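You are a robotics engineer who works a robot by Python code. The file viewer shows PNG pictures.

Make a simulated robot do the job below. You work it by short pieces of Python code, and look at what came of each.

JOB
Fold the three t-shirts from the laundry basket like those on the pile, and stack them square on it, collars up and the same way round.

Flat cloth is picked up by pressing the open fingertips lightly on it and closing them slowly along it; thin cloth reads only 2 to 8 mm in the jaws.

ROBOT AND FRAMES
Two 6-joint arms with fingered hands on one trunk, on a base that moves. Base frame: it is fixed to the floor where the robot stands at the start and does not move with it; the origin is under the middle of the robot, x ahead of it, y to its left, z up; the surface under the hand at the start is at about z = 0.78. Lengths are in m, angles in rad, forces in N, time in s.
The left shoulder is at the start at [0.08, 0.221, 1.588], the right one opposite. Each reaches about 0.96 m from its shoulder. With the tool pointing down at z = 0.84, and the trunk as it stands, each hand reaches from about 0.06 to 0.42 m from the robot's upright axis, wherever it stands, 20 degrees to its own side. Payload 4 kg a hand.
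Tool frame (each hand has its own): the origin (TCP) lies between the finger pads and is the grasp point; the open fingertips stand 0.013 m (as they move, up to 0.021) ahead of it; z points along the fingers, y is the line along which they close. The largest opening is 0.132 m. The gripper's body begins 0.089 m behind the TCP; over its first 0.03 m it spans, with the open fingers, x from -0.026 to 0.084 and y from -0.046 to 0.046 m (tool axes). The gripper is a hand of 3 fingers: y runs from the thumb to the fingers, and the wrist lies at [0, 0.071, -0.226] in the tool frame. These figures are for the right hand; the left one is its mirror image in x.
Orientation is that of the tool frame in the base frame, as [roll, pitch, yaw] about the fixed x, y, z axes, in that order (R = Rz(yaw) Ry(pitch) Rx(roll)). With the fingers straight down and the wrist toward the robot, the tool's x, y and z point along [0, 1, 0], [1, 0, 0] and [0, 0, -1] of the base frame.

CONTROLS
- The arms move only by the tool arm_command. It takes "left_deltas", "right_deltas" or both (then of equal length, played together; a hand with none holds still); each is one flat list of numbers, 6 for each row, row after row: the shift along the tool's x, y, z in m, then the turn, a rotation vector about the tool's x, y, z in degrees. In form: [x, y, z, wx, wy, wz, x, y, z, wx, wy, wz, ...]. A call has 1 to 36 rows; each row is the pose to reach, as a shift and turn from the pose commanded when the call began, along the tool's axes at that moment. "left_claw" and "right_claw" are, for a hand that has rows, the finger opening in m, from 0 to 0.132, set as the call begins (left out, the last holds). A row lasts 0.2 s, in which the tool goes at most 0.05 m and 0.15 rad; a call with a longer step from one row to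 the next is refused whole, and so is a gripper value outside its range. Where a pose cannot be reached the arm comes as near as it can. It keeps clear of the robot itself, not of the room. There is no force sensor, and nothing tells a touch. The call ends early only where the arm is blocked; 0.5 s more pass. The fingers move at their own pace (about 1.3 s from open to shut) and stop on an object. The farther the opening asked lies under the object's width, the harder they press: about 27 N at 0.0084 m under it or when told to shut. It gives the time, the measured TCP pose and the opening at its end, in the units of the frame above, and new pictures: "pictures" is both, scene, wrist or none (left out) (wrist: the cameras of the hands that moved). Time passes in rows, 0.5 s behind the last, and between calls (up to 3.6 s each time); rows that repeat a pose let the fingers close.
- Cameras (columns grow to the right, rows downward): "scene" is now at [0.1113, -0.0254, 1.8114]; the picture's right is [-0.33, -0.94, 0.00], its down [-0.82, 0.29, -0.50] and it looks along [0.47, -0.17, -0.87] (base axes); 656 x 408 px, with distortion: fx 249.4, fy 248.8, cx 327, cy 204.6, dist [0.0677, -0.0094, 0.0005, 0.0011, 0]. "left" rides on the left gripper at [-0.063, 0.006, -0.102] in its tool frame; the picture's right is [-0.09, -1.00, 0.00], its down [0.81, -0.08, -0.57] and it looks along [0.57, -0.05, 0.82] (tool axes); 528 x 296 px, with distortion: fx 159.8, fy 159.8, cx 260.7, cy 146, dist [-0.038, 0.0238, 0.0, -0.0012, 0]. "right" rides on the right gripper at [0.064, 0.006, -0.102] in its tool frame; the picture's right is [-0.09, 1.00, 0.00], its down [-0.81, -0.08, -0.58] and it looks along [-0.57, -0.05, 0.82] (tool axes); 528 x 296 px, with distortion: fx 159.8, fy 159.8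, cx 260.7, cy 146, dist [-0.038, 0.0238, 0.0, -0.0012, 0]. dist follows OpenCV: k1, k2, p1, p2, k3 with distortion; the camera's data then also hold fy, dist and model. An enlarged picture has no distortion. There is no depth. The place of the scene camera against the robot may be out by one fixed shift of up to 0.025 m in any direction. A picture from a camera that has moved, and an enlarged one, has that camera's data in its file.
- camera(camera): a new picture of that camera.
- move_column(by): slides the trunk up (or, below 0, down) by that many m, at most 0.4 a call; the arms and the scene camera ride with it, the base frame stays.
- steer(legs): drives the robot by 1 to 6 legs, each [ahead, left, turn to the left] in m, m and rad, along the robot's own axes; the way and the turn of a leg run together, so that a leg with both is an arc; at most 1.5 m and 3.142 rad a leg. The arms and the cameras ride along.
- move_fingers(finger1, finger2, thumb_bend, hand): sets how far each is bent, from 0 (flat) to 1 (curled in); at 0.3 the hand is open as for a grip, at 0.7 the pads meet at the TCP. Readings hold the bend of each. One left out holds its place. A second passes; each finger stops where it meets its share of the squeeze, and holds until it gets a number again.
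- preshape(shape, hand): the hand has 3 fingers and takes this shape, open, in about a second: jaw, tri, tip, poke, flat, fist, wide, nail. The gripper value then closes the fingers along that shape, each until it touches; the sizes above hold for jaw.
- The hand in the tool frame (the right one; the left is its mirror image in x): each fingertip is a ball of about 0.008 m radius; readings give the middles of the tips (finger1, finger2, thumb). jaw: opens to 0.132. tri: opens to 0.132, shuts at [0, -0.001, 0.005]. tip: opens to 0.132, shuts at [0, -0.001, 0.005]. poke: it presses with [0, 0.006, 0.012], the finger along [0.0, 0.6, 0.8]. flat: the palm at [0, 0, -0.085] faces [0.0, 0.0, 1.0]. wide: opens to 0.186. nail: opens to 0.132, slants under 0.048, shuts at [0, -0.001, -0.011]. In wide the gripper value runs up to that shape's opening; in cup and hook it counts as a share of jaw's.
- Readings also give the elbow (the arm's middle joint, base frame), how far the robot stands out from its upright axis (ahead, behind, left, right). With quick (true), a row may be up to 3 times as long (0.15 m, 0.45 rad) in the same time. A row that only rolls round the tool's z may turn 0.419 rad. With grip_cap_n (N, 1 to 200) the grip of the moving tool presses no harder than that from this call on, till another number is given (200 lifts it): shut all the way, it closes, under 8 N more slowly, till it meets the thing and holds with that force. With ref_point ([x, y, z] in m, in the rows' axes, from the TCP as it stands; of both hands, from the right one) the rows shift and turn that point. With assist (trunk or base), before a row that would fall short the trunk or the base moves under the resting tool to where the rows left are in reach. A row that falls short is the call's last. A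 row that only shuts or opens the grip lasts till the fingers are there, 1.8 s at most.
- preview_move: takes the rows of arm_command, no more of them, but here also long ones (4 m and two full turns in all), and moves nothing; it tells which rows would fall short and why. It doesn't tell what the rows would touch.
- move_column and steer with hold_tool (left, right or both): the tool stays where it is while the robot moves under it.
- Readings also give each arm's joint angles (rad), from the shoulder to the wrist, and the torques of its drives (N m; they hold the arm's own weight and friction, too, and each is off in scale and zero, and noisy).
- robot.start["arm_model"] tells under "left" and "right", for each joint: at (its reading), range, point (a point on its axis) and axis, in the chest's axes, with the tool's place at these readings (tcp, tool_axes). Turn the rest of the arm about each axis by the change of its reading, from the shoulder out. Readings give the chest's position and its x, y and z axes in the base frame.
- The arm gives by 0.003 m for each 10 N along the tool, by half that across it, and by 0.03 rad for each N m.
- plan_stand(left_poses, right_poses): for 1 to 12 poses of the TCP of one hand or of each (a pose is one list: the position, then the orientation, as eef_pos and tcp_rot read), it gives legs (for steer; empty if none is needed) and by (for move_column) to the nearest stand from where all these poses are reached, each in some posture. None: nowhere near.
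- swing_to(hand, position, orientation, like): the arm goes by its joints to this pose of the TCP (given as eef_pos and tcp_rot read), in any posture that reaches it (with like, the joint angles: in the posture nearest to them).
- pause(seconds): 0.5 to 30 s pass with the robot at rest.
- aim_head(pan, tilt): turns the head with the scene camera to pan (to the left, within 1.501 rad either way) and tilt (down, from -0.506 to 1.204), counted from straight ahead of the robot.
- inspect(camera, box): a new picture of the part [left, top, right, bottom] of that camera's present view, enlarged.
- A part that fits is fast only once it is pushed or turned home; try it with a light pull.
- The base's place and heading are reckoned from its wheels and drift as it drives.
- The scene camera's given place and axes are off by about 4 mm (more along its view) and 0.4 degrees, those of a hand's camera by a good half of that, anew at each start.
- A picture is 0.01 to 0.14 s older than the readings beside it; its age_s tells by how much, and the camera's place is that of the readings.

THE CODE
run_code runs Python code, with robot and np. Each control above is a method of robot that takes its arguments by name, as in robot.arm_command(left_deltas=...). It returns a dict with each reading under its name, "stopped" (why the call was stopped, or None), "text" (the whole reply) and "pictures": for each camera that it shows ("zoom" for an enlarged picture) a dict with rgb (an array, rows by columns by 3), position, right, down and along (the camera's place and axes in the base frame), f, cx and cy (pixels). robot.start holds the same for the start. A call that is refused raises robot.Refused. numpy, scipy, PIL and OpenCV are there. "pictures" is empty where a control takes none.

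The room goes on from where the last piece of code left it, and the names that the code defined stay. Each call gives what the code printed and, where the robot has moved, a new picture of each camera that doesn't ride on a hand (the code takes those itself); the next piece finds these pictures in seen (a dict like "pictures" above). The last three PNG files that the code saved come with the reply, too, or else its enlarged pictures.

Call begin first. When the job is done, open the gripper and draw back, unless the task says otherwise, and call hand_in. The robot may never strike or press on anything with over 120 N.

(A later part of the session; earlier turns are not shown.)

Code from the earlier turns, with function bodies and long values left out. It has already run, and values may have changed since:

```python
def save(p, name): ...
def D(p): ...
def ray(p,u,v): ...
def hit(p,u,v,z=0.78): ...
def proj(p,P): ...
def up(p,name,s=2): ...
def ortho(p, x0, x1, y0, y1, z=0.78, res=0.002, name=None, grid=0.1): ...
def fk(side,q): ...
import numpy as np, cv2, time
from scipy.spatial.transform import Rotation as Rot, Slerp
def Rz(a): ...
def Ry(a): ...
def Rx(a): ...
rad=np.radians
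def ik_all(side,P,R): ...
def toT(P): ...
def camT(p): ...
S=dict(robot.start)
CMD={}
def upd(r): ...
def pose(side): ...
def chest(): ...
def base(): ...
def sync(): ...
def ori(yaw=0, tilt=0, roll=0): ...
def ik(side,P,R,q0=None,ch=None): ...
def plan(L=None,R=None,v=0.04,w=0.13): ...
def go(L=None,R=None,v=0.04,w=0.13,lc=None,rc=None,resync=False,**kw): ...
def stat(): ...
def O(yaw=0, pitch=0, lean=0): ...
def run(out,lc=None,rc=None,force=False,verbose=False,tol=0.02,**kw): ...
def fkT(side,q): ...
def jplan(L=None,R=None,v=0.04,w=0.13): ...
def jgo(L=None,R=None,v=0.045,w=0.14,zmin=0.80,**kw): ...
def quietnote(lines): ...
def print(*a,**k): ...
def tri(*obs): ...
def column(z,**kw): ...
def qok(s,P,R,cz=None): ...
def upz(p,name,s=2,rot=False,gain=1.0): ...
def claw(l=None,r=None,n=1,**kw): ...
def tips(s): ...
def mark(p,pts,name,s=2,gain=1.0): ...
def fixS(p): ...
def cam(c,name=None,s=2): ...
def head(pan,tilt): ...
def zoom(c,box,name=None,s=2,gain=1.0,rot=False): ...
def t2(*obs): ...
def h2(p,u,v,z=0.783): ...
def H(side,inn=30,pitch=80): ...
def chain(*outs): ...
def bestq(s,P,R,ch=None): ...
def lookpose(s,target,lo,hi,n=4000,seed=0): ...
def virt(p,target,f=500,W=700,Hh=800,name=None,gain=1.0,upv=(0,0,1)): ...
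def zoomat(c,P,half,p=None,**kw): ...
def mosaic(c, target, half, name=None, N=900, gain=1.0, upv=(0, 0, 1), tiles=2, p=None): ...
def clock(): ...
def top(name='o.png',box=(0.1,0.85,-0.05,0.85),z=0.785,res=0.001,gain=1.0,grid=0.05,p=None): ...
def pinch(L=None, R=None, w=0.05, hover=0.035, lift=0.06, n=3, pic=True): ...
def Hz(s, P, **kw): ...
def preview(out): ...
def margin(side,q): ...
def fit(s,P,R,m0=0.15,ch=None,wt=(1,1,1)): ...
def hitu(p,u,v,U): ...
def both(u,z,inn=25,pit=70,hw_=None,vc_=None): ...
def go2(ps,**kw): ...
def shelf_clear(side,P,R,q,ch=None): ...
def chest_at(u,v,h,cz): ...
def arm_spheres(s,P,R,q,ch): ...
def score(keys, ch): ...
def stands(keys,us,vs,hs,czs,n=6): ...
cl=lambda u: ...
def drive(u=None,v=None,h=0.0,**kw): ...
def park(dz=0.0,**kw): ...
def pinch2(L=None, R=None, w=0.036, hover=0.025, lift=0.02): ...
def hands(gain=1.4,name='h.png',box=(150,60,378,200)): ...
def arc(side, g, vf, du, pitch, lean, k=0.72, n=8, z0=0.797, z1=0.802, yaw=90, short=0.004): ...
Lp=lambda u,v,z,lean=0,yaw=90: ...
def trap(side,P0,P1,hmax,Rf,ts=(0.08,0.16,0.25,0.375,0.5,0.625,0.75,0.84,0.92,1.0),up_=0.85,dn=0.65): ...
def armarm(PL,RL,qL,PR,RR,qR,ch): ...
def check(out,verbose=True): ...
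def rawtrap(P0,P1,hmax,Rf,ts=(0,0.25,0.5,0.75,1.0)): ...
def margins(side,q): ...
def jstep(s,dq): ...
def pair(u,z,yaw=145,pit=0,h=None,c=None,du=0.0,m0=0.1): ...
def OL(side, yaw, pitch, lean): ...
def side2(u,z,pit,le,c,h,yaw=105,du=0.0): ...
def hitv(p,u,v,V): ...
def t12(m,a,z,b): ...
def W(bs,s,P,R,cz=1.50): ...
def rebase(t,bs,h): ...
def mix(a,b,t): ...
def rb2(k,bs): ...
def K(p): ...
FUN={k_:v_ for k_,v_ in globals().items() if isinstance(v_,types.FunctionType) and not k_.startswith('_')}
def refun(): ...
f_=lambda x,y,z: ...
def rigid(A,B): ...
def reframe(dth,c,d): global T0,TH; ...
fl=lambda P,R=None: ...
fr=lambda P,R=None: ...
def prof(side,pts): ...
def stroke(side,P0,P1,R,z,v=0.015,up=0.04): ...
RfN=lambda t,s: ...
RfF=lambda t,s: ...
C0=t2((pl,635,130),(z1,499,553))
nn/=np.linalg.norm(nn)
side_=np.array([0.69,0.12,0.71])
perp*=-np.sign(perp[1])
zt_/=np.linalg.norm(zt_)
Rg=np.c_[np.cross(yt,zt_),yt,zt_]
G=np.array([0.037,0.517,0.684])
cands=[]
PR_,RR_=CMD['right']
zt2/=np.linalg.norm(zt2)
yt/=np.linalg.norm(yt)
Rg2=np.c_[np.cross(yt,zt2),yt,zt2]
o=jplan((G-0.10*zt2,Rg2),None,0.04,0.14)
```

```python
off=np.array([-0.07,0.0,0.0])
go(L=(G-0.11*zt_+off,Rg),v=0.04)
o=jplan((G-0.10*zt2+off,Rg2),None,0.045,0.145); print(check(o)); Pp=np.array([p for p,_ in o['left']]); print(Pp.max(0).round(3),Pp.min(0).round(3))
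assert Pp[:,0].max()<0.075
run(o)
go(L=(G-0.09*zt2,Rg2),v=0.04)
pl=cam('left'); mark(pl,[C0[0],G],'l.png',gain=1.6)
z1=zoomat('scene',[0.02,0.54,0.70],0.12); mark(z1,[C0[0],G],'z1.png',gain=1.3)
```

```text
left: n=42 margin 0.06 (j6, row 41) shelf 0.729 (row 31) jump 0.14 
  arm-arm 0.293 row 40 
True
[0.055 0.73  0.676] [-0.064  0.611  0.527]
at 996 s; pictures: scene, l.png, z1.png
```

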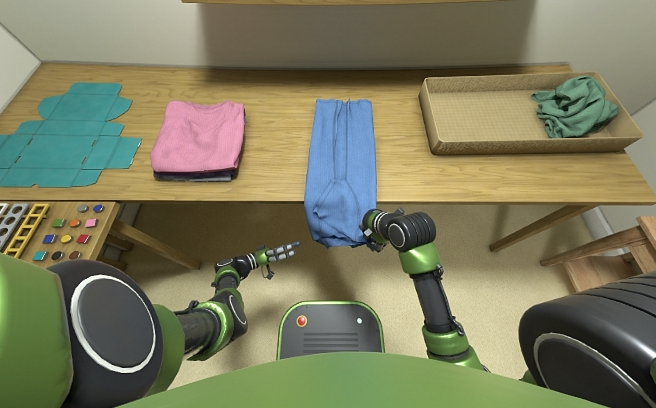

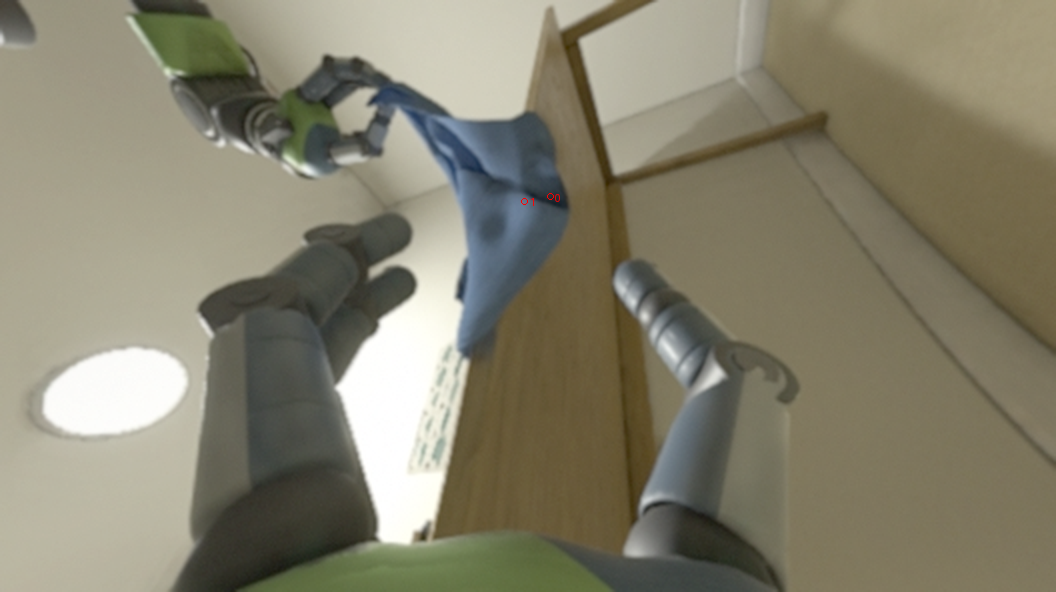

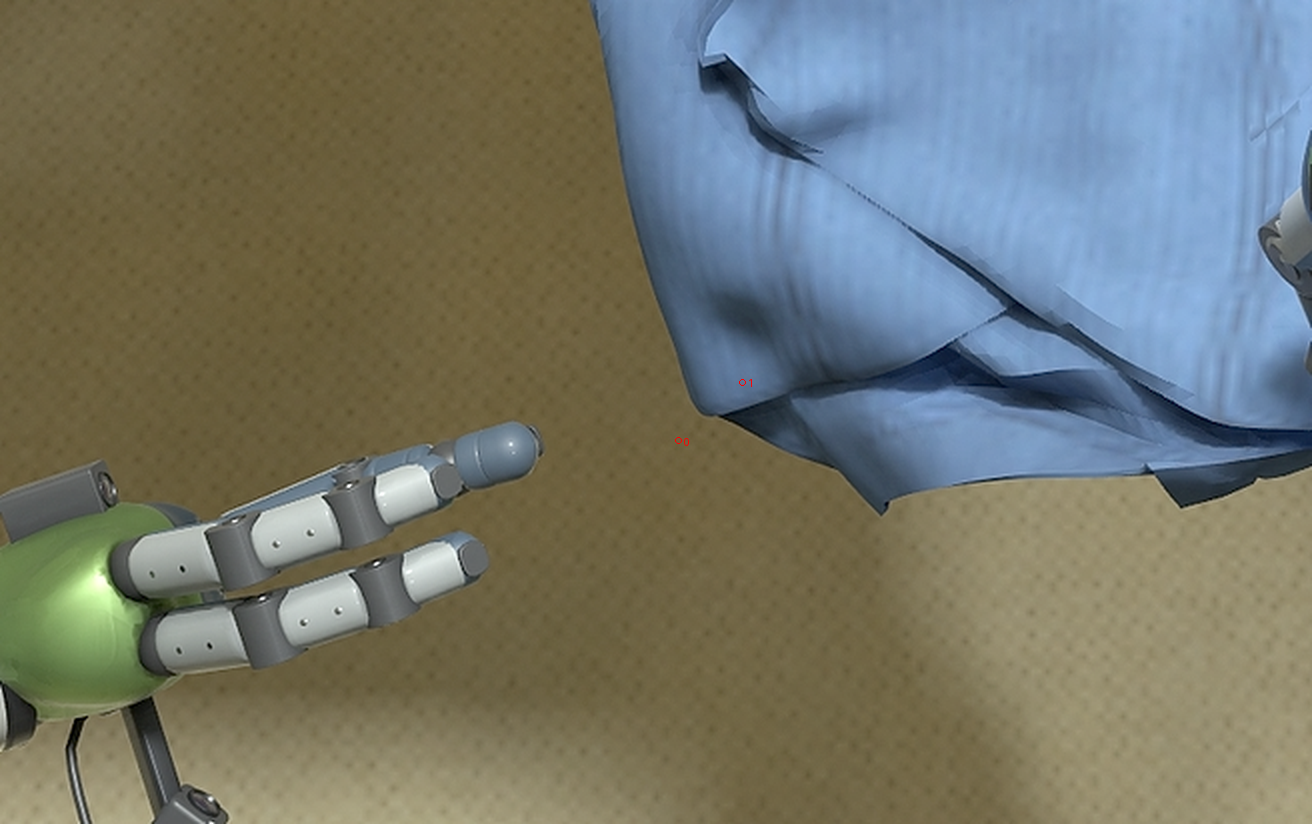

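```python
C0=t2((pl,568,209),(z1,712,415)); print(C0)
G=C0[0]+np.array([0.008,-0.020,0.021]); print(G)
assert C0[1][0]<0.004
go(L=[(G-0.05*zt2,Rg2),(G,Rg2)],v=0.018,lc=0.09)
zl=zoom('left',[170,40,350,190],'zr.png',gain=1.8)
claw(l=0.0,n=6); print(S['left_width'],S['left_bend'])
zl=zoom('left',[170,40,350,190],'zr2.png',gain=1.8)
z1=zoomat('scene',[0.02,0.50,0.72],0.14,name='z1.png',gain=1.3)
```

```text
(array([0.0386, 0.5292, 0.6568]), [0.0031, 0.0031])
[0.0466 0.5092 0.6778]
0.0 [0.7, 0.69, 0.7]
at 1003 s; pictures: scene, zr.png, zr2.png, z1.png
```

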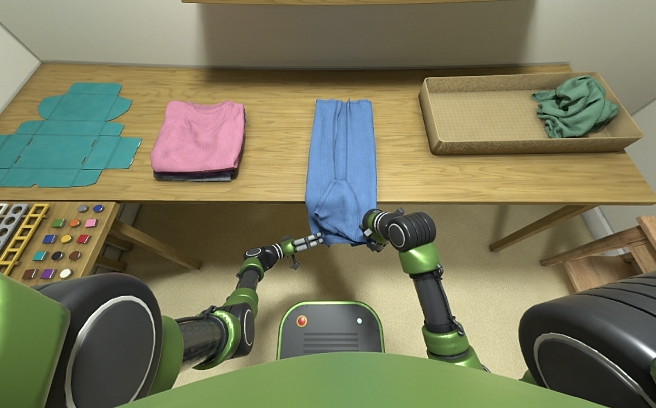

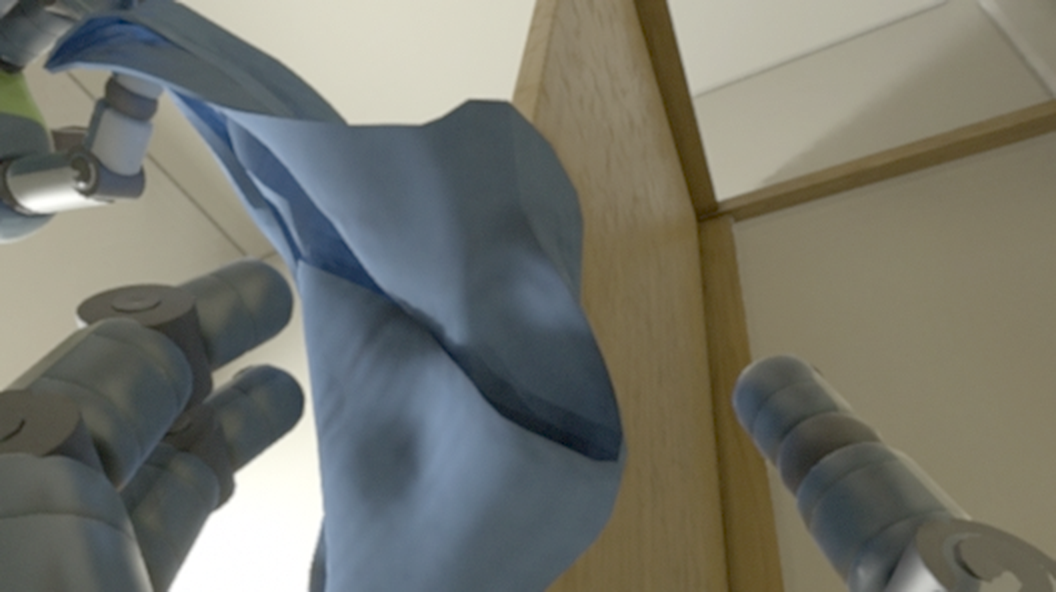

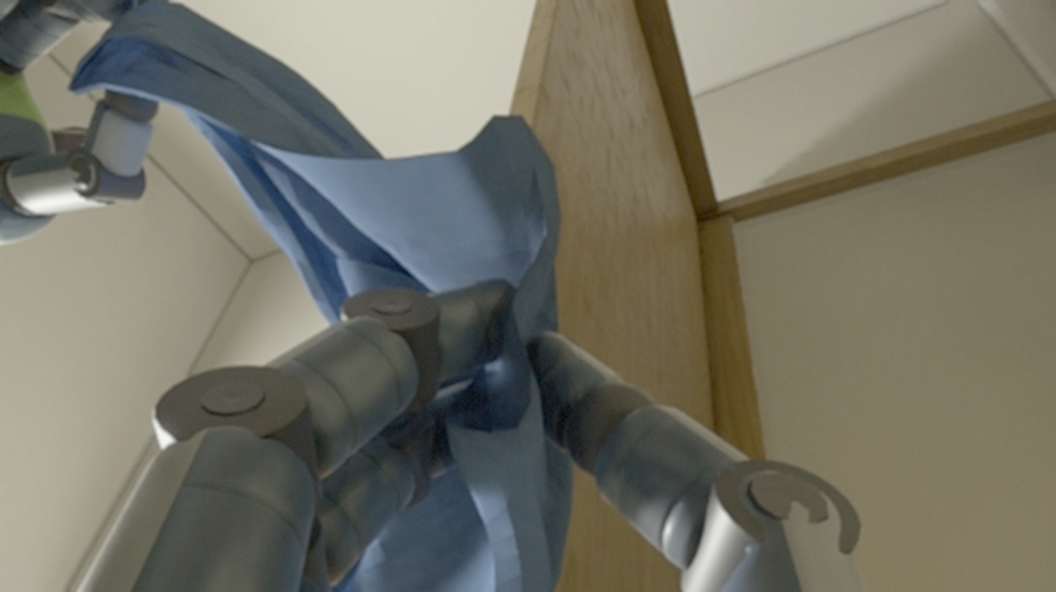

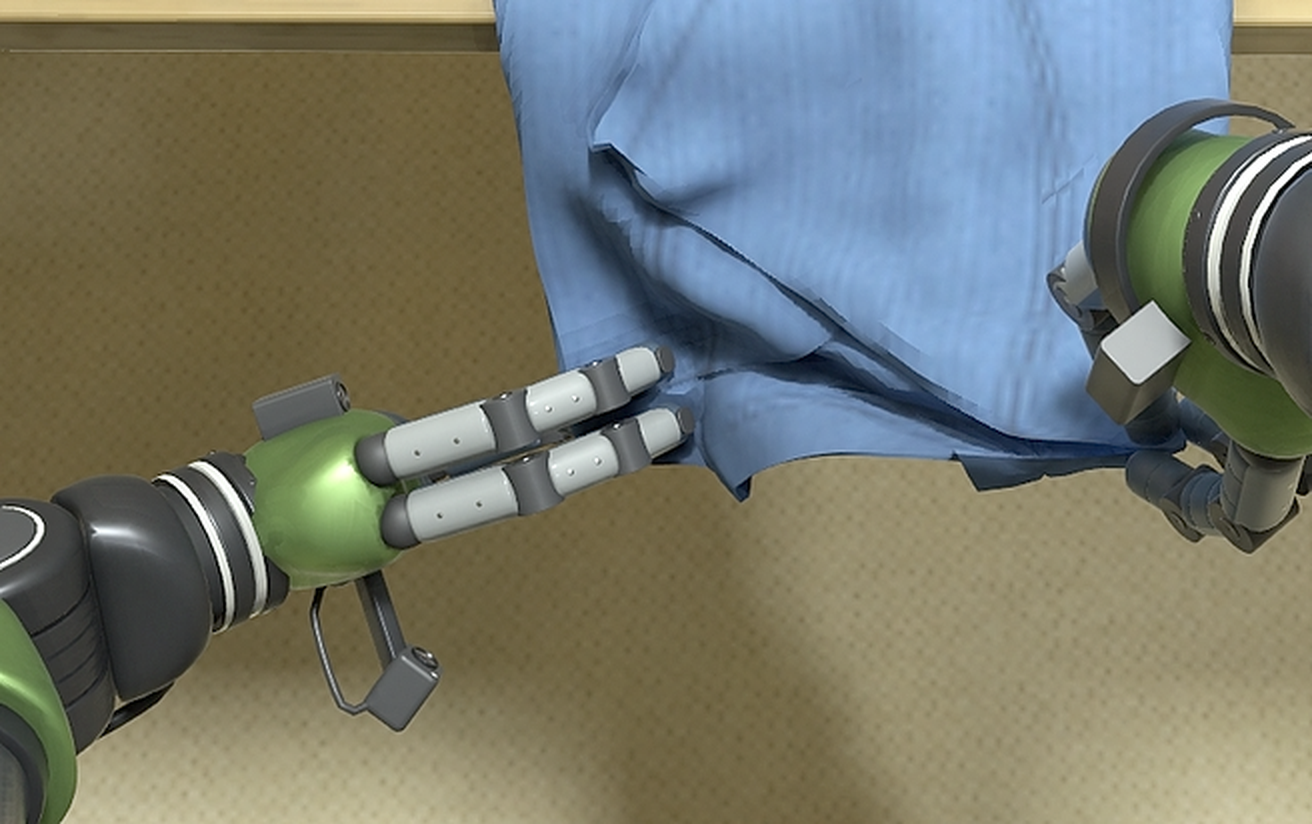

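```python
def zy(z,y):
    z=np.array(z,float); z/=np.linalg.norm(z); y=np.array(y,float); y-=(y@z)*z; y/=np.linalg.norm(y); return np.c_[np.cross(y,z),y,z]
FUN['zy']=zy
LK=[([0.0,0.545,0.75],zy([0.25,-0.93,-0.1],[-0.2,-0.15,0.95])),([-0.022,0.562,0.826],zy([0.25,-0.88,-0.35],[0.2,-0.3,0.9])),
    ([0.11,0.548,0.945],zy([0.3,-0.8,-0.5],[0.85,0.0,0.5])),([0.27,0.54,1.06],zy([0.3,-0.8,-0.5],[0.95,0.3,0.0])),
    ([0.33,0.535,1.06],zy([0.35,-0.8,-0.5],[0.9,0.45,-0.1])),([0.47,0.527,0.93],zy([0.3,-0.65,-0.7],[0.7,0.65,-0.3])),([0.57,0.524,0.845],zy([0.2,-0.55,-0.8],[0.55,0.75,-0.35])),([0.60,0.522,0.82],zy([0.15,-0.5,-0.85],[0.5,0.75,-0.4]))]
for bu,cz in ((-0.364,1.33),(-0.364,1.45),(-0.364,1.5),(-0.2,1.45),(-0.1,1.45),(-0.1,1.5)):
    ch=chest_at(bu,0.45,0,cz); o=[]
    for P,R in LK:
        q,m=bestq('left',np.array(P),R,ch); o.append('-' if q is None else f'{m:.2f}/{q[6]:.1f}/{min(shelf_clear("left",np.array(P),R,q,ch),0.2):.2f}')
    print(bu,cz,o)
```

```text
-0.364 1.33 ['0.06/-2.0/0.20', '0.01/-1.5/0.20', '-0.35/-0.1/0.17', '-0.23/0.7/0.20', '-0.10/0.7/0.20', '-', '-', '-']
-0.364 1.45 ['0.32/-2.3/0.20', '0.08/-1.6/0.20', '-0.12/-0.5/0.17', '-0.16/0.3/0.20', '-0.02/0.4/0.20', '-', '-', '-']
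-0.364 1.5 ['0.45/-2.6/0.20', '0.14/-1.7/0.20', '-0.00/-0.6/0.17', '-0.10/0.2/0.20', '0.04/0.2/0.20', '-', '-', '-']
-0.2 1.45 ['0.01/-2.8/0.20', '-0.23/-2.2/0.20', '-0.15/-0.6/0.17', '-0.26/0.5/0.20', '-0.13/0.6/0.20', '0.20/0.5/0.12', '-', '-']
-0.1 1.45 ['-0.02/3.0/0.20', '0.09/-0.7/0.20', '-0.27/-0.9/0.17', '-0.32/0.5/0.20', '-0.18/0.7/0.20', '0.11/0.7/0.12', '-', '-']
-0.1 1.5 ['-0.11/2.9/0.20', '0.19/-0.8/0.20', '-0.25/-0.9/0.17', '-0.28/0.3/0.20', '-0.16/0.5/0.20', '0.17/0.6/0.12', '-', '-']
at 1003 s; pictures: none, as the robot has not moved
```

```python
def ft(s,t,bu,cz,m0=0.12): return fit(s,t[0],t[1],m0=m0,ch=chest_at(bu,0.44,0,cz))
for name,t,bu,cz in (('0',LK[0],-0.364,1.33),('1',LK[1],-0.364,1.33),('1',LK[1],-0.364,1.44),('2',([0.06,0.55,0.93],LK[2][1]),-0.364,1.44),('3',([0.15,0.545,1.01],LK[2][1]),-0.364,1.44),('4',([0.43,0.53,1.0],LK[4][1]),-0.07,1.44),('5',LK[5],-0.07,1.44),('6',LK[6],-0.07,1.44),('7',LK[7],-0.07,1.44),('7',LK[7],-0.04,1.44)):
    P,R=ft('left',t,bu,cz); ch=chest_at(bu,0.44,0,cz); q,m=bestq('left',P,R,ch)
    print(name,P,'z',R[:,2].round(2),'y',R[:,1].round(2),'dev %.0f'%np.degrees(Rot.from_matrix(R@t[1].T).magnitude()),q.round(2),round(m,2),round(shelf_clear('left',P,R,q,ch),3))
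for P,bu in (([0.06,0.335,0.93],-0.364),([0.15,0.33,1.01],-0.364),([0.50,0.31,0.92],-0.07),([0.59,0.305,0.815],-0.06)):
    t=(P,O(-143)); P,R=ft('right',t,bu,1.44); ch=chest_at(bu,0.44,0,1.44); q,m=bestq('right',P,R,ch); print(P,R[:,2].round(2),q.round(2),round(m,2),round(shelf_clear('right',P,R,q,ch),3))
```

```text
0 [0.    0.545 0.75 ] z [ 0.21 -0.97 -0.08] y [-0.2  -0.12  0.97] dev 3 [ 0.41 -0.31  0.    1.62  0.83 -1.39 -2.07] 0.12 0.685
1 [-0.022  0.562  0.826] z [ 0.13 -0.93 -0.35] y [ 0.21 -0.32  0.93] dev 7 [ 0.35 -0.32  0.    2.02  0.51 -1.89 -1.57] 0.12 0.622
1 [-0.022  0.562  0.826] z [ 0.2  -0.92 -0.34] y [ 0.22 -0.3   0.93] dev 4 [ 0.36 -0.32  0.    1.69  0.5  -1.57 -1.68] 0.12 0.637
2 [0.06 0.55 0.93] z [ 0.52 -0.74 -0.43] y [0.74 0.13 0.66] dev 15 [ 0.23 -0.26  0.    1.95  0.7  -1.89 -0.55] 0.12 0.554
3 [0.15  0.545 1.01 ] z [ 0.61 -0.72 -0.33] y [0.67 0.24 0.7 ] dev 21 [ 0.19 -0.07  0.    1.95  0.83 -1.89 -0.34] 0.11 0.456
4 [0.43 0.53 1.  ] z [ 0.56 -0.69 -0.46] y [ 0.76  0.65 -0.04] dev 14 [ 0.2  -0.07  0.    1.85  1.29 -1.89  0.47] 0.12 0.175
5 [0.47  0.527 0.93 ] z [ 0.35 -0.63 -0.69] y [ 0.67  0.69 -0.29] dev 4 [ 0.13  0.13  0.    1.53  1.23 -1.89  0.76] 0.12 0.138
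6 [0.57  0.524 0.845] z [ 0.2  -0.55 -0.81] y [ 0.56  0.74 -0.37] dev 0 [ 0.08  0.62  0.    0.59  1.1  -1.69  0.6 ] 0.32 0.072
7 [0.6   0.522 0.82 ] z [ 0.26 -0.42 -0.87] y [ 0.46  0.85 -0.27] dev 8 [ 0.03  0.7   0.    0.42  1.06 -1.47  0.61] 0.38 0.072
7 [0.6   0.522 0.82 ] z [ 0.17 -0.49 -0.86] y [ 0.49  0.8  -0.35] dev 2 [ 0.05  0.68  0.    0.42  1.06 -1.58  0.62] 0.39 0.071
[0.06  0.335 0.93 ] [ 0.  0. -1.] [-0.25 -0.2   0.    2.14  0.26 -1.29  2.76] 0.24 0.508
[0.15 0.33 1.01] [ 0.  0. -1.] [-0.18  0.11  0.    2.06  0.29 -1.53  2.76] 0.24 0.315
[0.5  0.31 0.92] [ 0.  0. -1.] [-0.11  0.16  0.    1.72  0.35 -1.27  2.61] 0.39 0.097
[0.59  0.305 0.815] [ 0.  0. -1.] [-0.09  0.39  0.    1.09  0.45 -0.91  2.41] 0.59 0.062
at 1003 s; pictures: none, as the robot has not moved
```

```python
go(L=[fit('left',*LK[0],m0=0.12),fit('left',[-0.018,0.558,0.826],LK[1][1],m0=0.14)],v=0.025,verbose=True)
column(1.44,hold_tool='both'); stat()
zt=top(gain=1.1,box=(-0.12,0.75,0.2,0.72),res=0.0009); hands(1.3)
```

```text
left: n=8 margin 0.09 (j2, row 5) shelf 0.621 (row 7) jump 0.21 
  arm-arm 0.168 row 7 
left [-0.0188  0.5587  0.8263] err [0. 0. 0.] ang 0.0 w 0.0 q [ 0.22 -0.3   0.    1.71  0.49 -1.57 -1.56]
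right [-0.0199  0.3476  0.8269] err [0. 0. 0.] ang 0.0 w 0.0 q [-0.28 -0.44  0.    2.04  0.31 -0.96  2.65]
base [-0.364  0.462  0.012] chest z 1.4388 t 1007.0
at 1007 s; pictures: scene, o.png, h.png
```

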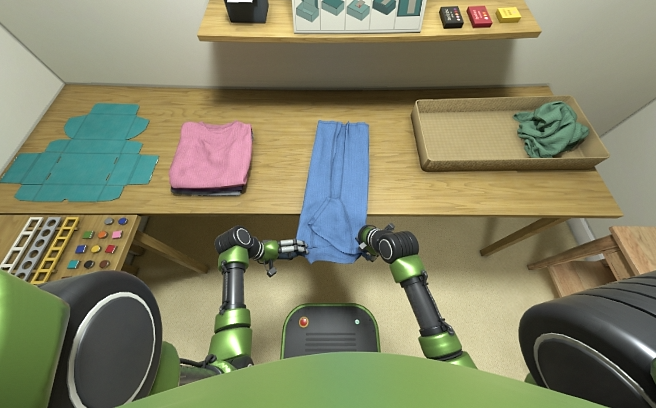

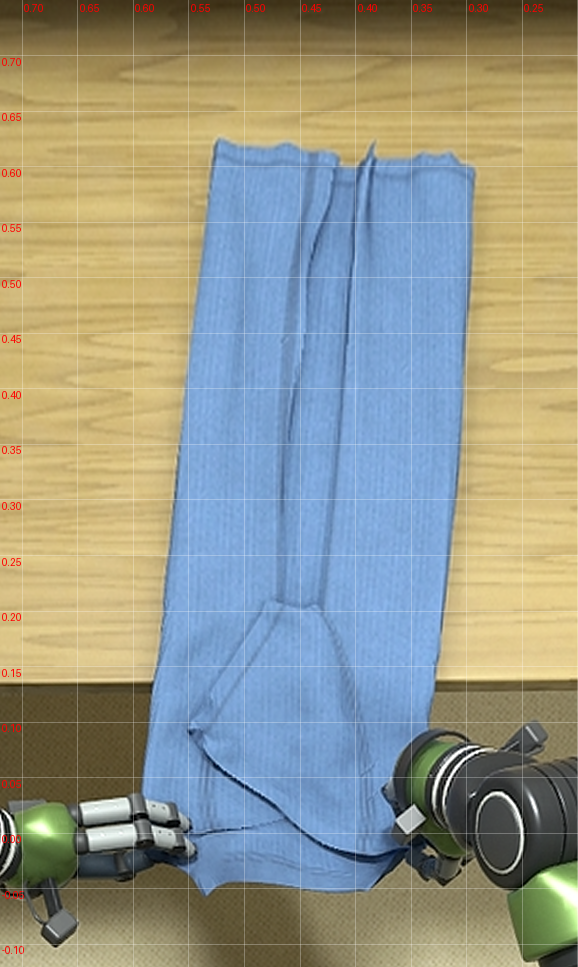

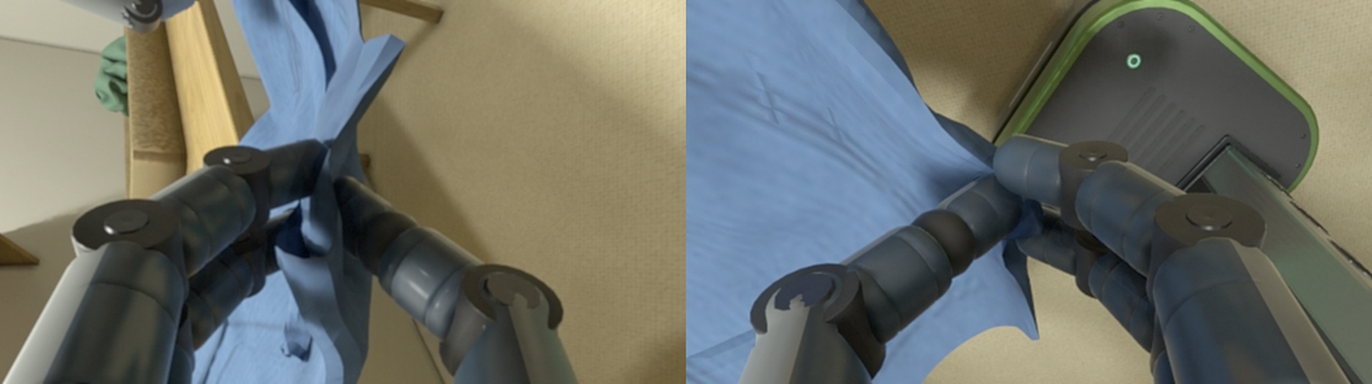

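```python
b=base(); drive(b[0]-0.005,b[1]-0.035,b[2]); stat()
zt=top(gain=1.1,box=(-0.12,0.70,0.2,0.66),res=0.0008)
```

```text
left [-0.0235  0.5208  0.828 ] err [0. 0. 0.] ang 0.0 w 0.0 q [ 0.22 -0.3   0.    1.72  0.49 -1.57 -1.56]
right [-0.0243  0.3097  0.8281] err [0. 0. 0.] ang 0.0 w 0.0 q [-0.28 -0.44  0.    2.04  0.31 -0.96  2.65]
base [-0.371  0.427  0.014] chest z 1.4372 t 1008.5
at 1009 s; pictures: scene, o.png
```

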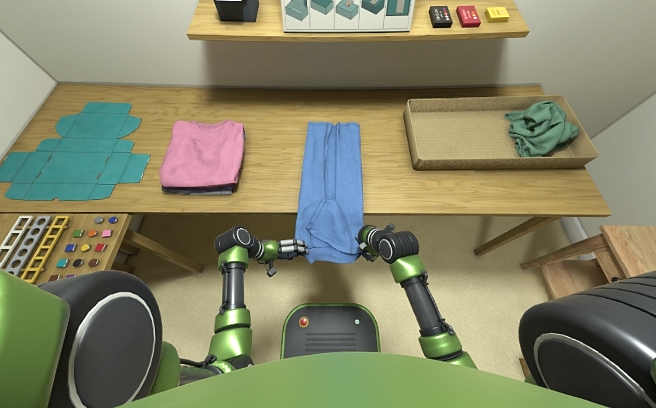

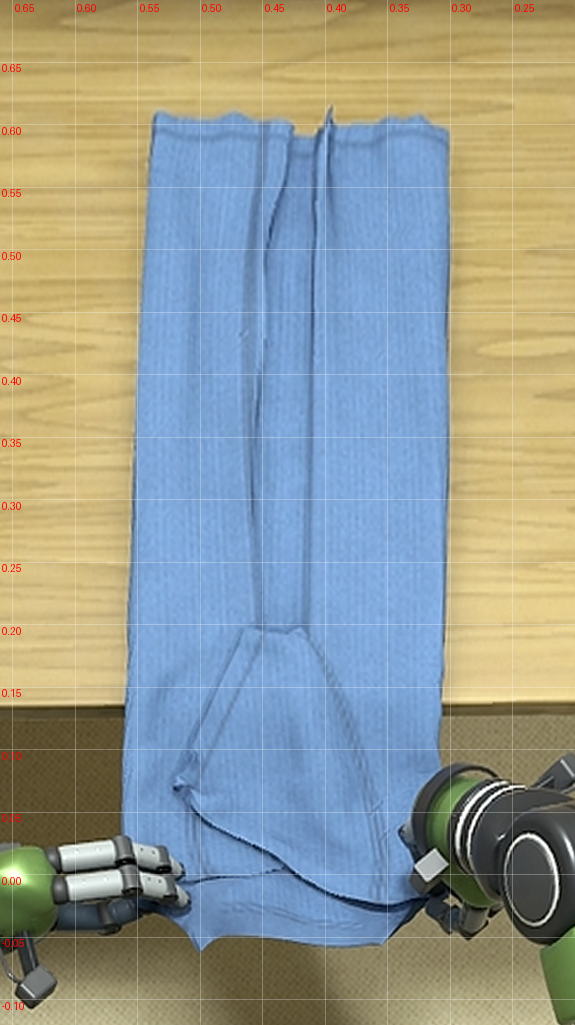

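```python
fL=lambda P,R:fit('left',P,R,m0=0.12); fR=lambda P:fit('right',P,O(-143),m0=0.1)
go(L=[fL([0.055,0.520,0.925],LK[2][1]),fL([0.15,0.518,1.005],LK[2][1])],R=[fR([0.053,0.310,0.925]),fR([0.147,0.309,1.005])],v=0.03,verbose=True)
b=base(); drive(b[0]+0.13,b[1]-0.002,b[2])
z1=zoom('scene',[260,130,400,270],'z1.png',gain=1.2)
b=base(); drive(b[0]+0.15,b[1]-0.003,b[2]); stat()
z2=zoom('scene',[260,130,400,270],'z2.png',gain=1.2); hands(1.3)
```

```text
left: n=12 margin 0.11 (j5, row 9) shelf 0.456 (row 11) jump 0.17 
  right: n=12 margin 0.25 (j2, row 1) shelf 0.262 (row 8) jump 0.07 
  arm-arm 0.161 row 11 
left [0.437  0.5178 1.0056] err [0. 0. 0.] ang 0.0 w 0.0 q [ 0.14 -0.03  0.    1.92  0.84 -1.9  -0.32]
right [0.4385 0.3068 1.0042] err [0. 0. 0.] ang 0.0 w 0.0 q [-0.15  0.11  0.    2.06  0.3  -1.53  2.75]
base [-0.084  0.42   0.017] chest z 1.4364 t 1016.2
at 1017 s; pictures: scene, z1.png, z2.png, h.png
```

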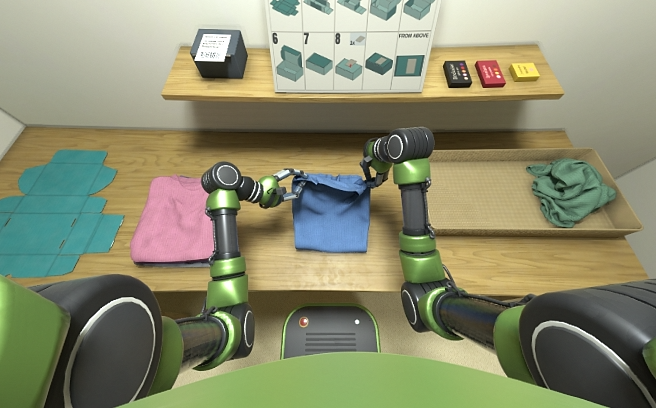

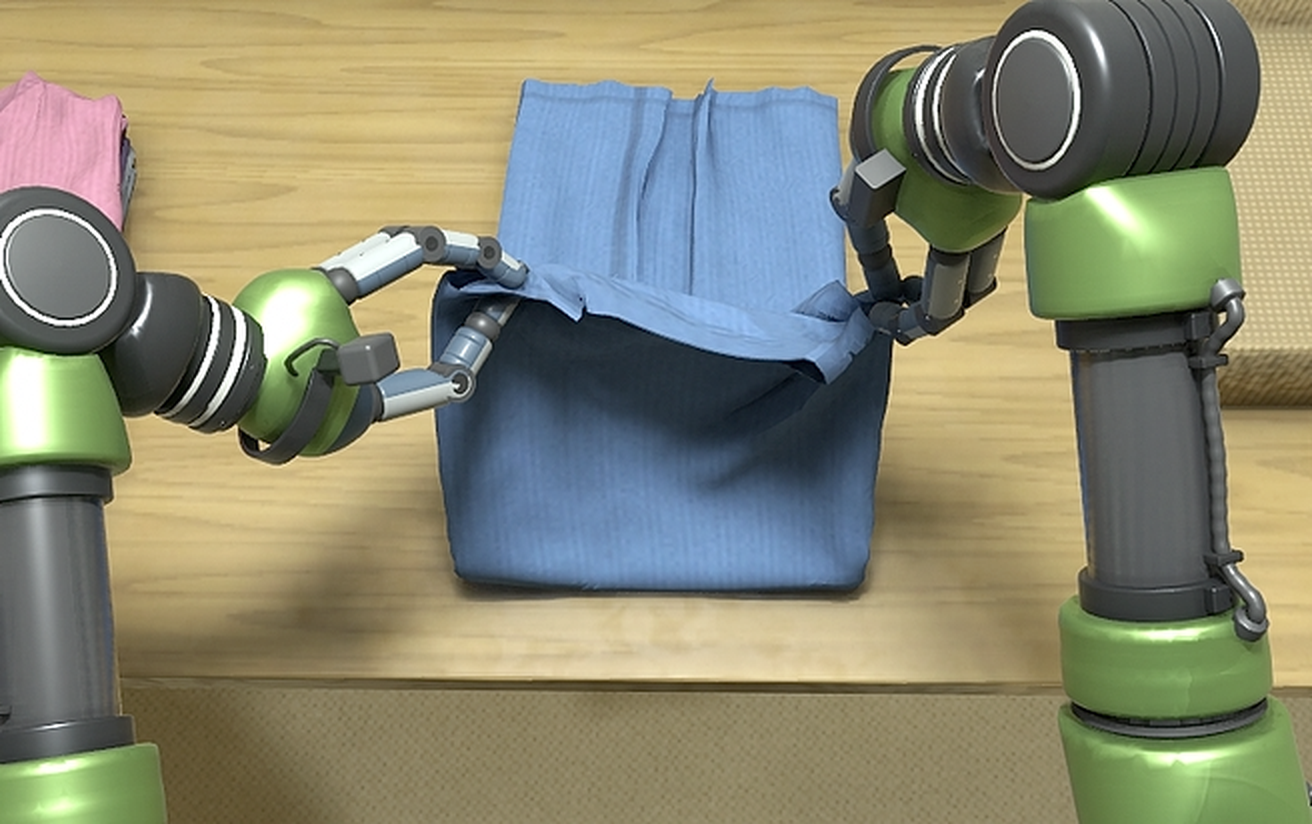

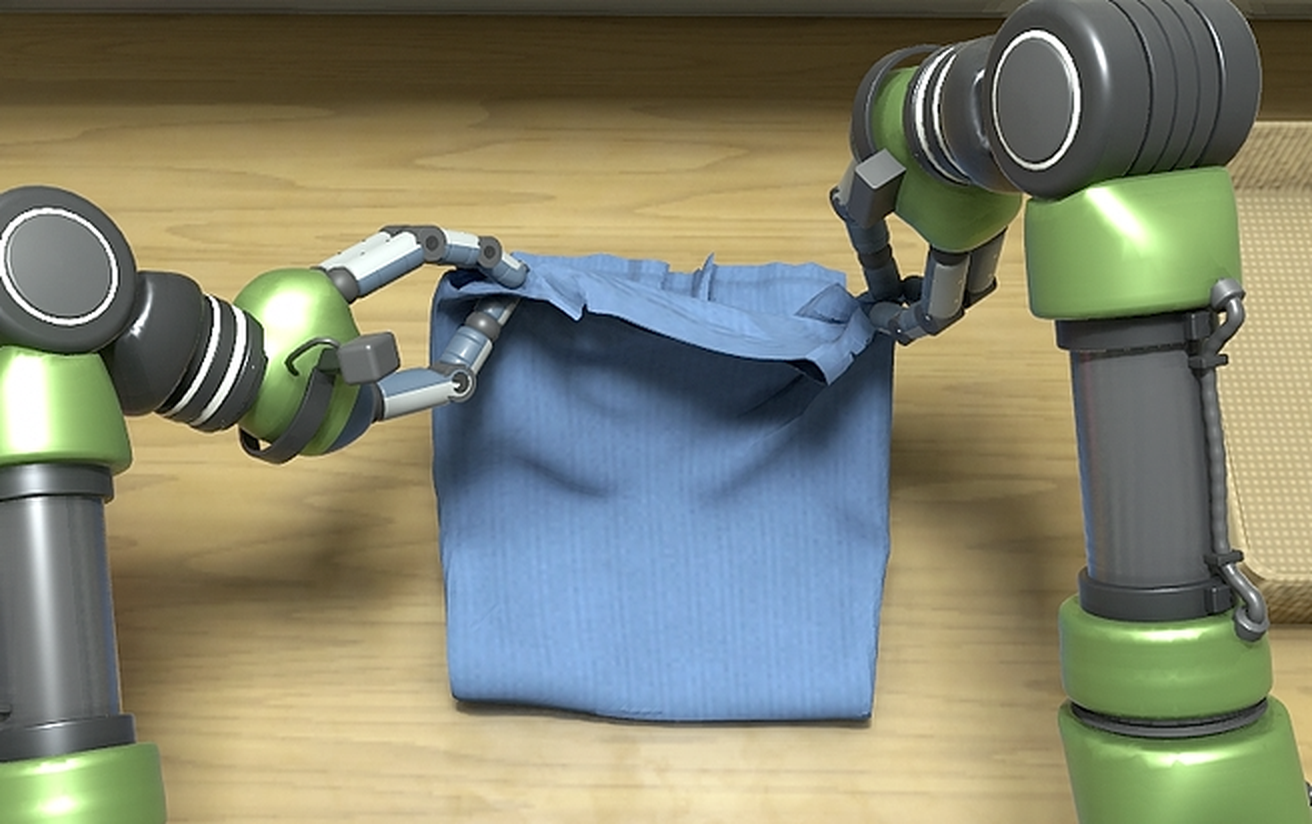

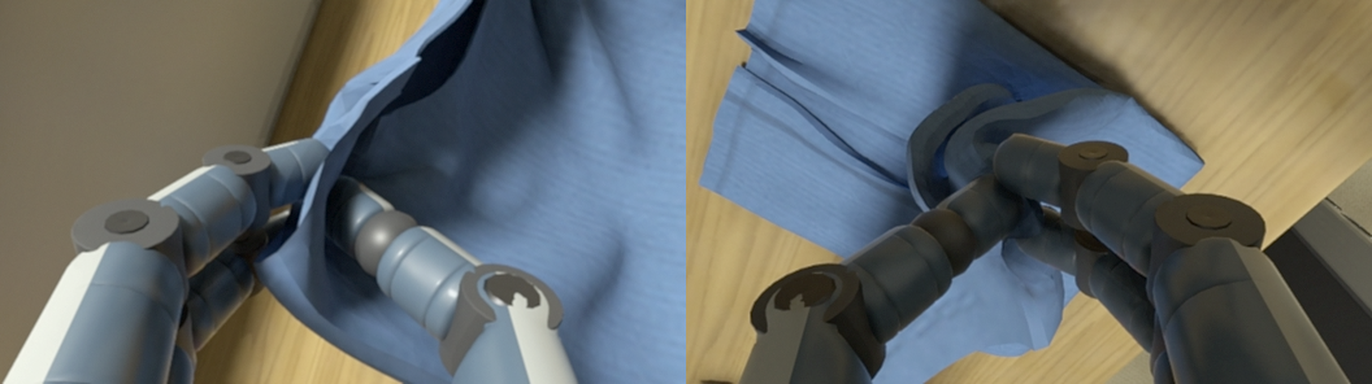

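```python
go(L=[fL([0.50,0.514,0.925],LK[5][1]),fL([0.562,0.512,0.852],LK[6][1]),fL([0.582,0.511,0.826],LK[7][1])],
   R=[fR([0.50,0.304,0.925]),fR([0.56,0.302,0.848]),fR([0.580,0.301,0.818])],v=0.025,verbose=True)
zt=top(gain=1.1,box=(0.2,0.72,0.2,0.66),res=0.0006,z=0.795); hands(1.3)
```

```text
left: n=16 margin 0.05 (j5, row 4) shelf 0.070 (row 13) jump 0.28 
  right: n=16 margin 0.27 (j6, row 0) shelf 0.068 (row 15) jump 0.12 
  arm-arm 0.148 row 15
at 1022 s; pictures: scene, o.png, h.png
```

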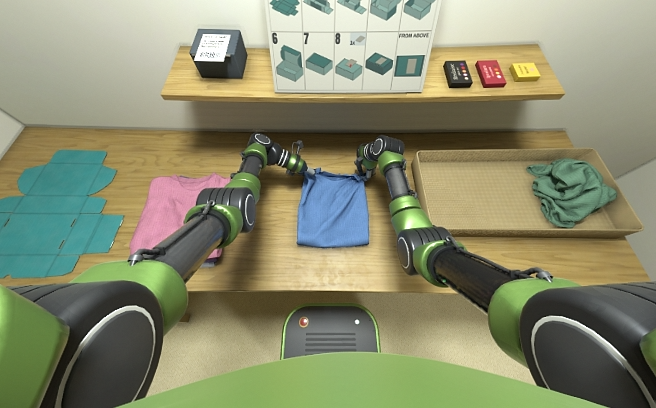

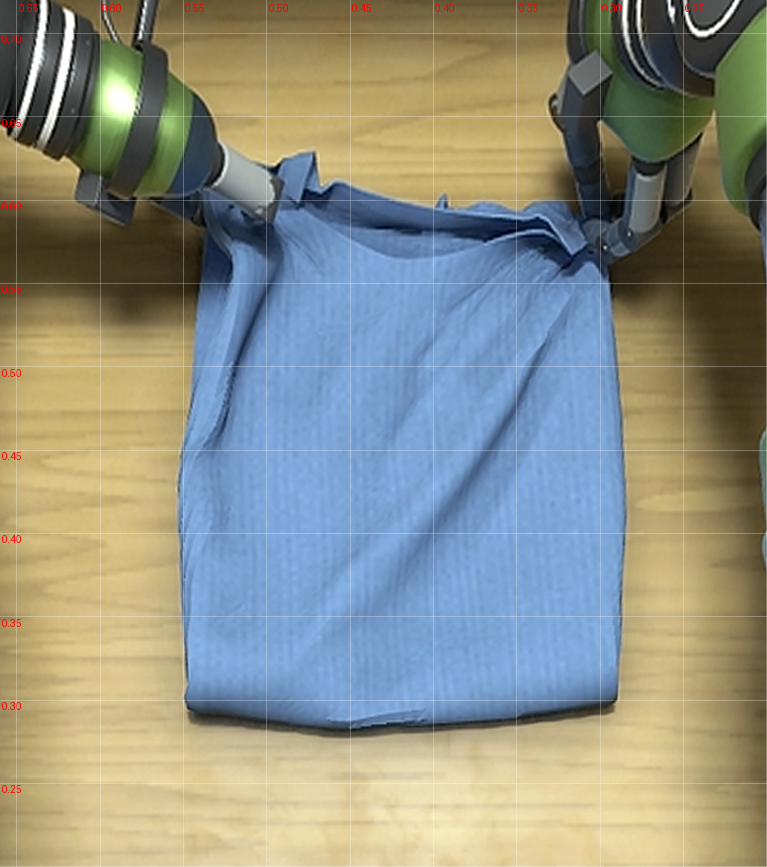

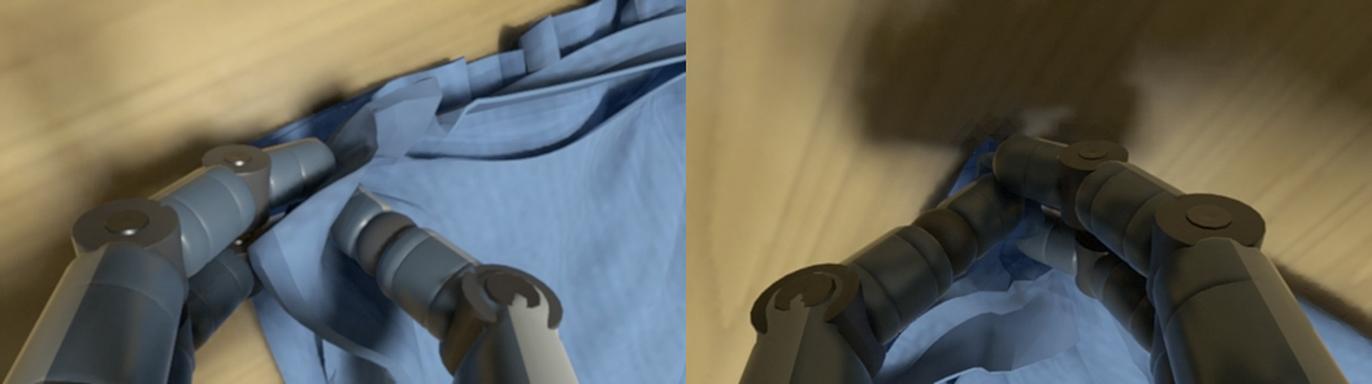

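```python
go(L=[fL([0.584,0.512,0.820],LK[7][1])],R=[fR([0.586,0.301,0.813])],v=0.01)
claw(0.028,0.028,n=3)
PL,RL=CMD['left']; PR,RR=CMD['right']
go(L=[(PL+[0.012,0.03,0.001],RL),(PL+[0.02,0.065,0.003],RL)],R=[(PR+[0.02,-0.003,0],RR),(PR+[0.045,-0.008,0],RR)],v=0.012,verbose=True)
b=base(); drive(b[0]+0.03,b[1],b[2])
go(L=[fit('left',[0.62,0.62,0.87],O(80,25,-20)),fit('left',[0.50,0.76,0.98],O(100,40))],R=[fit('right',[0.655,0.28,0.86],O(-140,25)),fit('right',[0.52,0.10,0.98],O(-115,40))],v=[0.03,0.045],verbose=True)
zt=top(gain=1.0,box=(0.2,0.72,0.2,0.66),res=0.0005,z=0.797);
```

```text
left: n=6 margin -9.00 (j-1, row 1) shelf 0.077 (row 0) jump 0.00 BAD
  right: n=6 margin 0.59 (j6, row 0) shelf 0.034 (row 5) jump 0.07 
Traceback (most recent call last):
  File "code235", line 4, in <module>
    go(L=[(PL+[0.012,0.03,0.001],RL),(PL+[0.02,0.065,0.003],RL)],R=[(PR+[0.02,-0.003,0],RR),(PR+[0.045,-0.008,0],RR)],v=0.012,verbose=True)
    ~~^^^^^^^^^^^^^^^^^^^^^^^^^^^^^^^^^^^^^^^^^^^^^^^^^^^^^^^^^^^^^^^^^^^^^^^^^^^^^^^^^^^^^^^^^^^^^^^^^^^^^^^^^^^^^^^^^^^^^^^^^^^^^^^^^^^^^
  File "code6", line 94, in go
    return run(plan(L,R,v,w),lc,rc,**kw)
  File "code9", line 3, in run
    if not check(out,verbose) and not force: raise RuntimeError('path check failed')
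                                             ^^^^^^^^^^^^^^^^^^^^^^^^^^^^^^^^^^^^^^^
RuntimeError: path check failed
at 1025 s; pictures: scene
```

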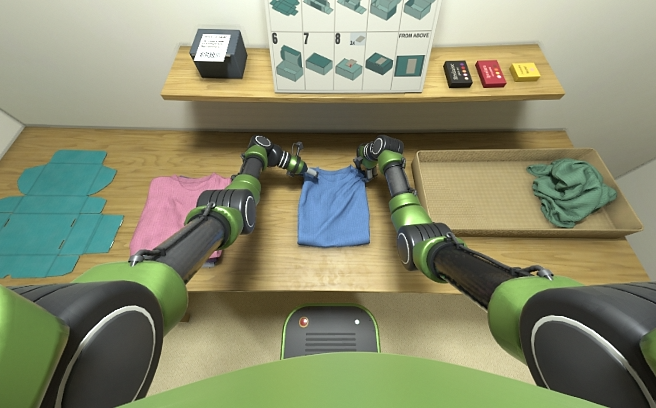

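```python
PL,RL=CMD['left']; PR,RR=CMD['right']
go(L=[fit('left',PL+[0.008,0.03,0.002],Ry(-rad(8))@RL),fit('left',PL+[0.012,0.065,0.004],Ry(-rad(15))@RL)],R=[(PR+[0.012,-0.003,0],RR),(PR+[0.025,-0.006,0],RR)],v=0.012,verbose=True)
b=base(); drive(b[0]+0.045,b[1],b[2])
go(L=[fit('left',[0.62,0.62,0.87],O(80,30,-20)),fit('left',[0.50,0.76,0.98],O(100,40))],R=[fit('right',[0.655,0.28,0.86],O(-140,25)),fit('right',[0.52,0.10,0.98],O(-115,40))],v=[0.03,0.045],verbose=True)
zt=top(gain=1.0,box=(0.2,0.72,0.2,0.66),res=0.0005,z=0.797);
```

```text
left: n=6 margin 0.47 (j3, row 0) shelf 0.062 (row 5) jump 0.05 
  right: n=6 margin 0.59 (j6, row 0) shelf 0.047 (row 5) jump 0.03 
  arm-arm 0.159 row 0 
  left: n=10 margin 0.41 (j5, row 9) shelf 0.072 (row 5) jump 0.18 
  right: n=10 margin 0.47 (j2, row 9) shelf 0.031 (row 0) jump 0.16 
  arm-arm 0.230 row 0
at 1032 s; pictures: scene, o.png
```

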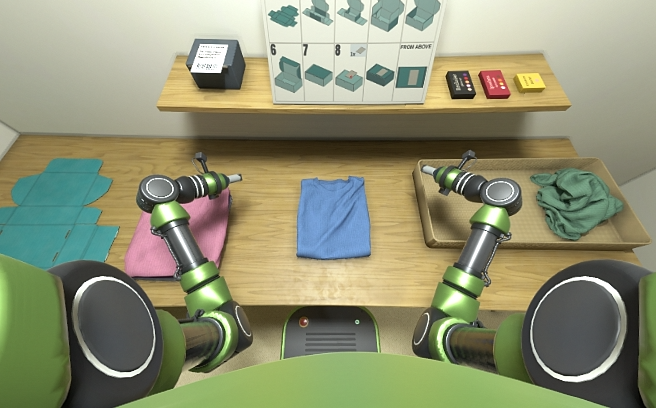

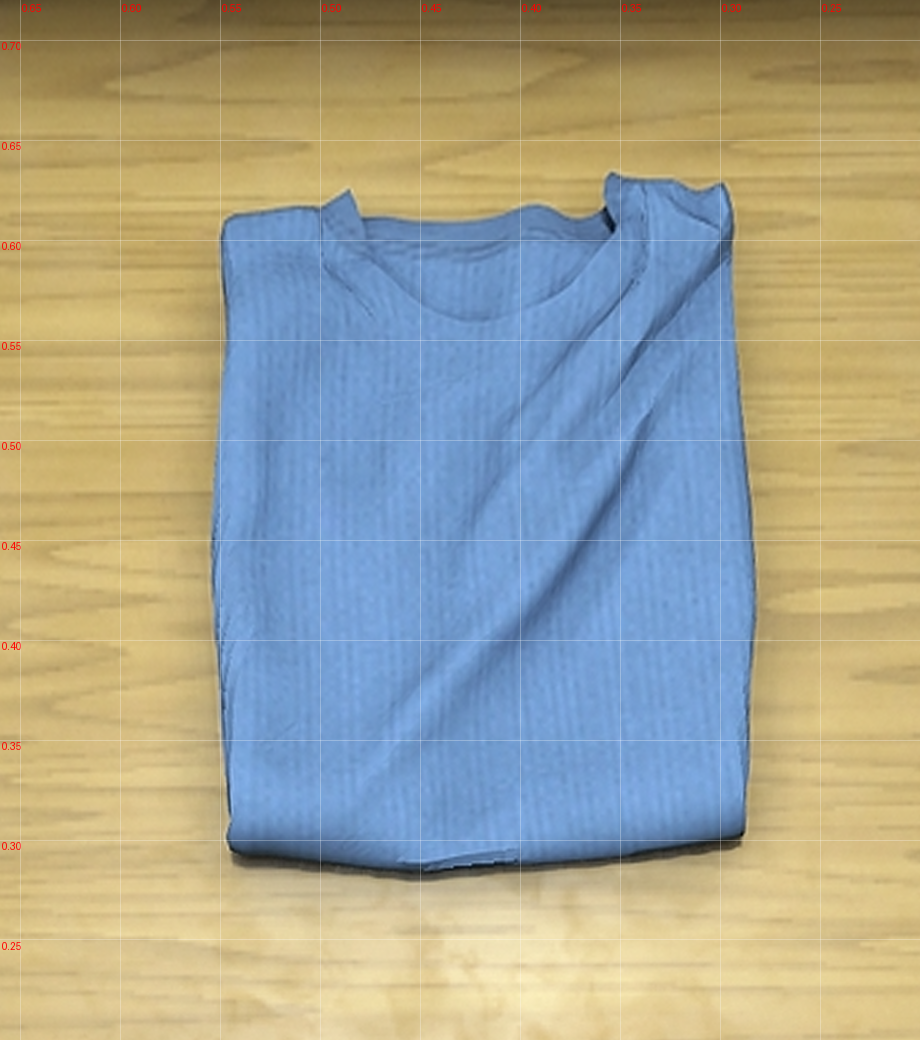

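```python
go(L=fit('left',[0.36,0.66,0.93],O(60,10,40)),v=0.045,lc=0.13)
go(L=fit('left',[0.36,0.68,0.87],O(30,0,45)),v=0.03)
pl=cam('left','l.png')
m=mosaic('left',[0.40,0.92,0.82],0.22,'m1.png',N=1000,gain=1.3,tiles=2,p=pl)
```

```text
at 1036 s; pictures: scene, l.png, m1.png
```

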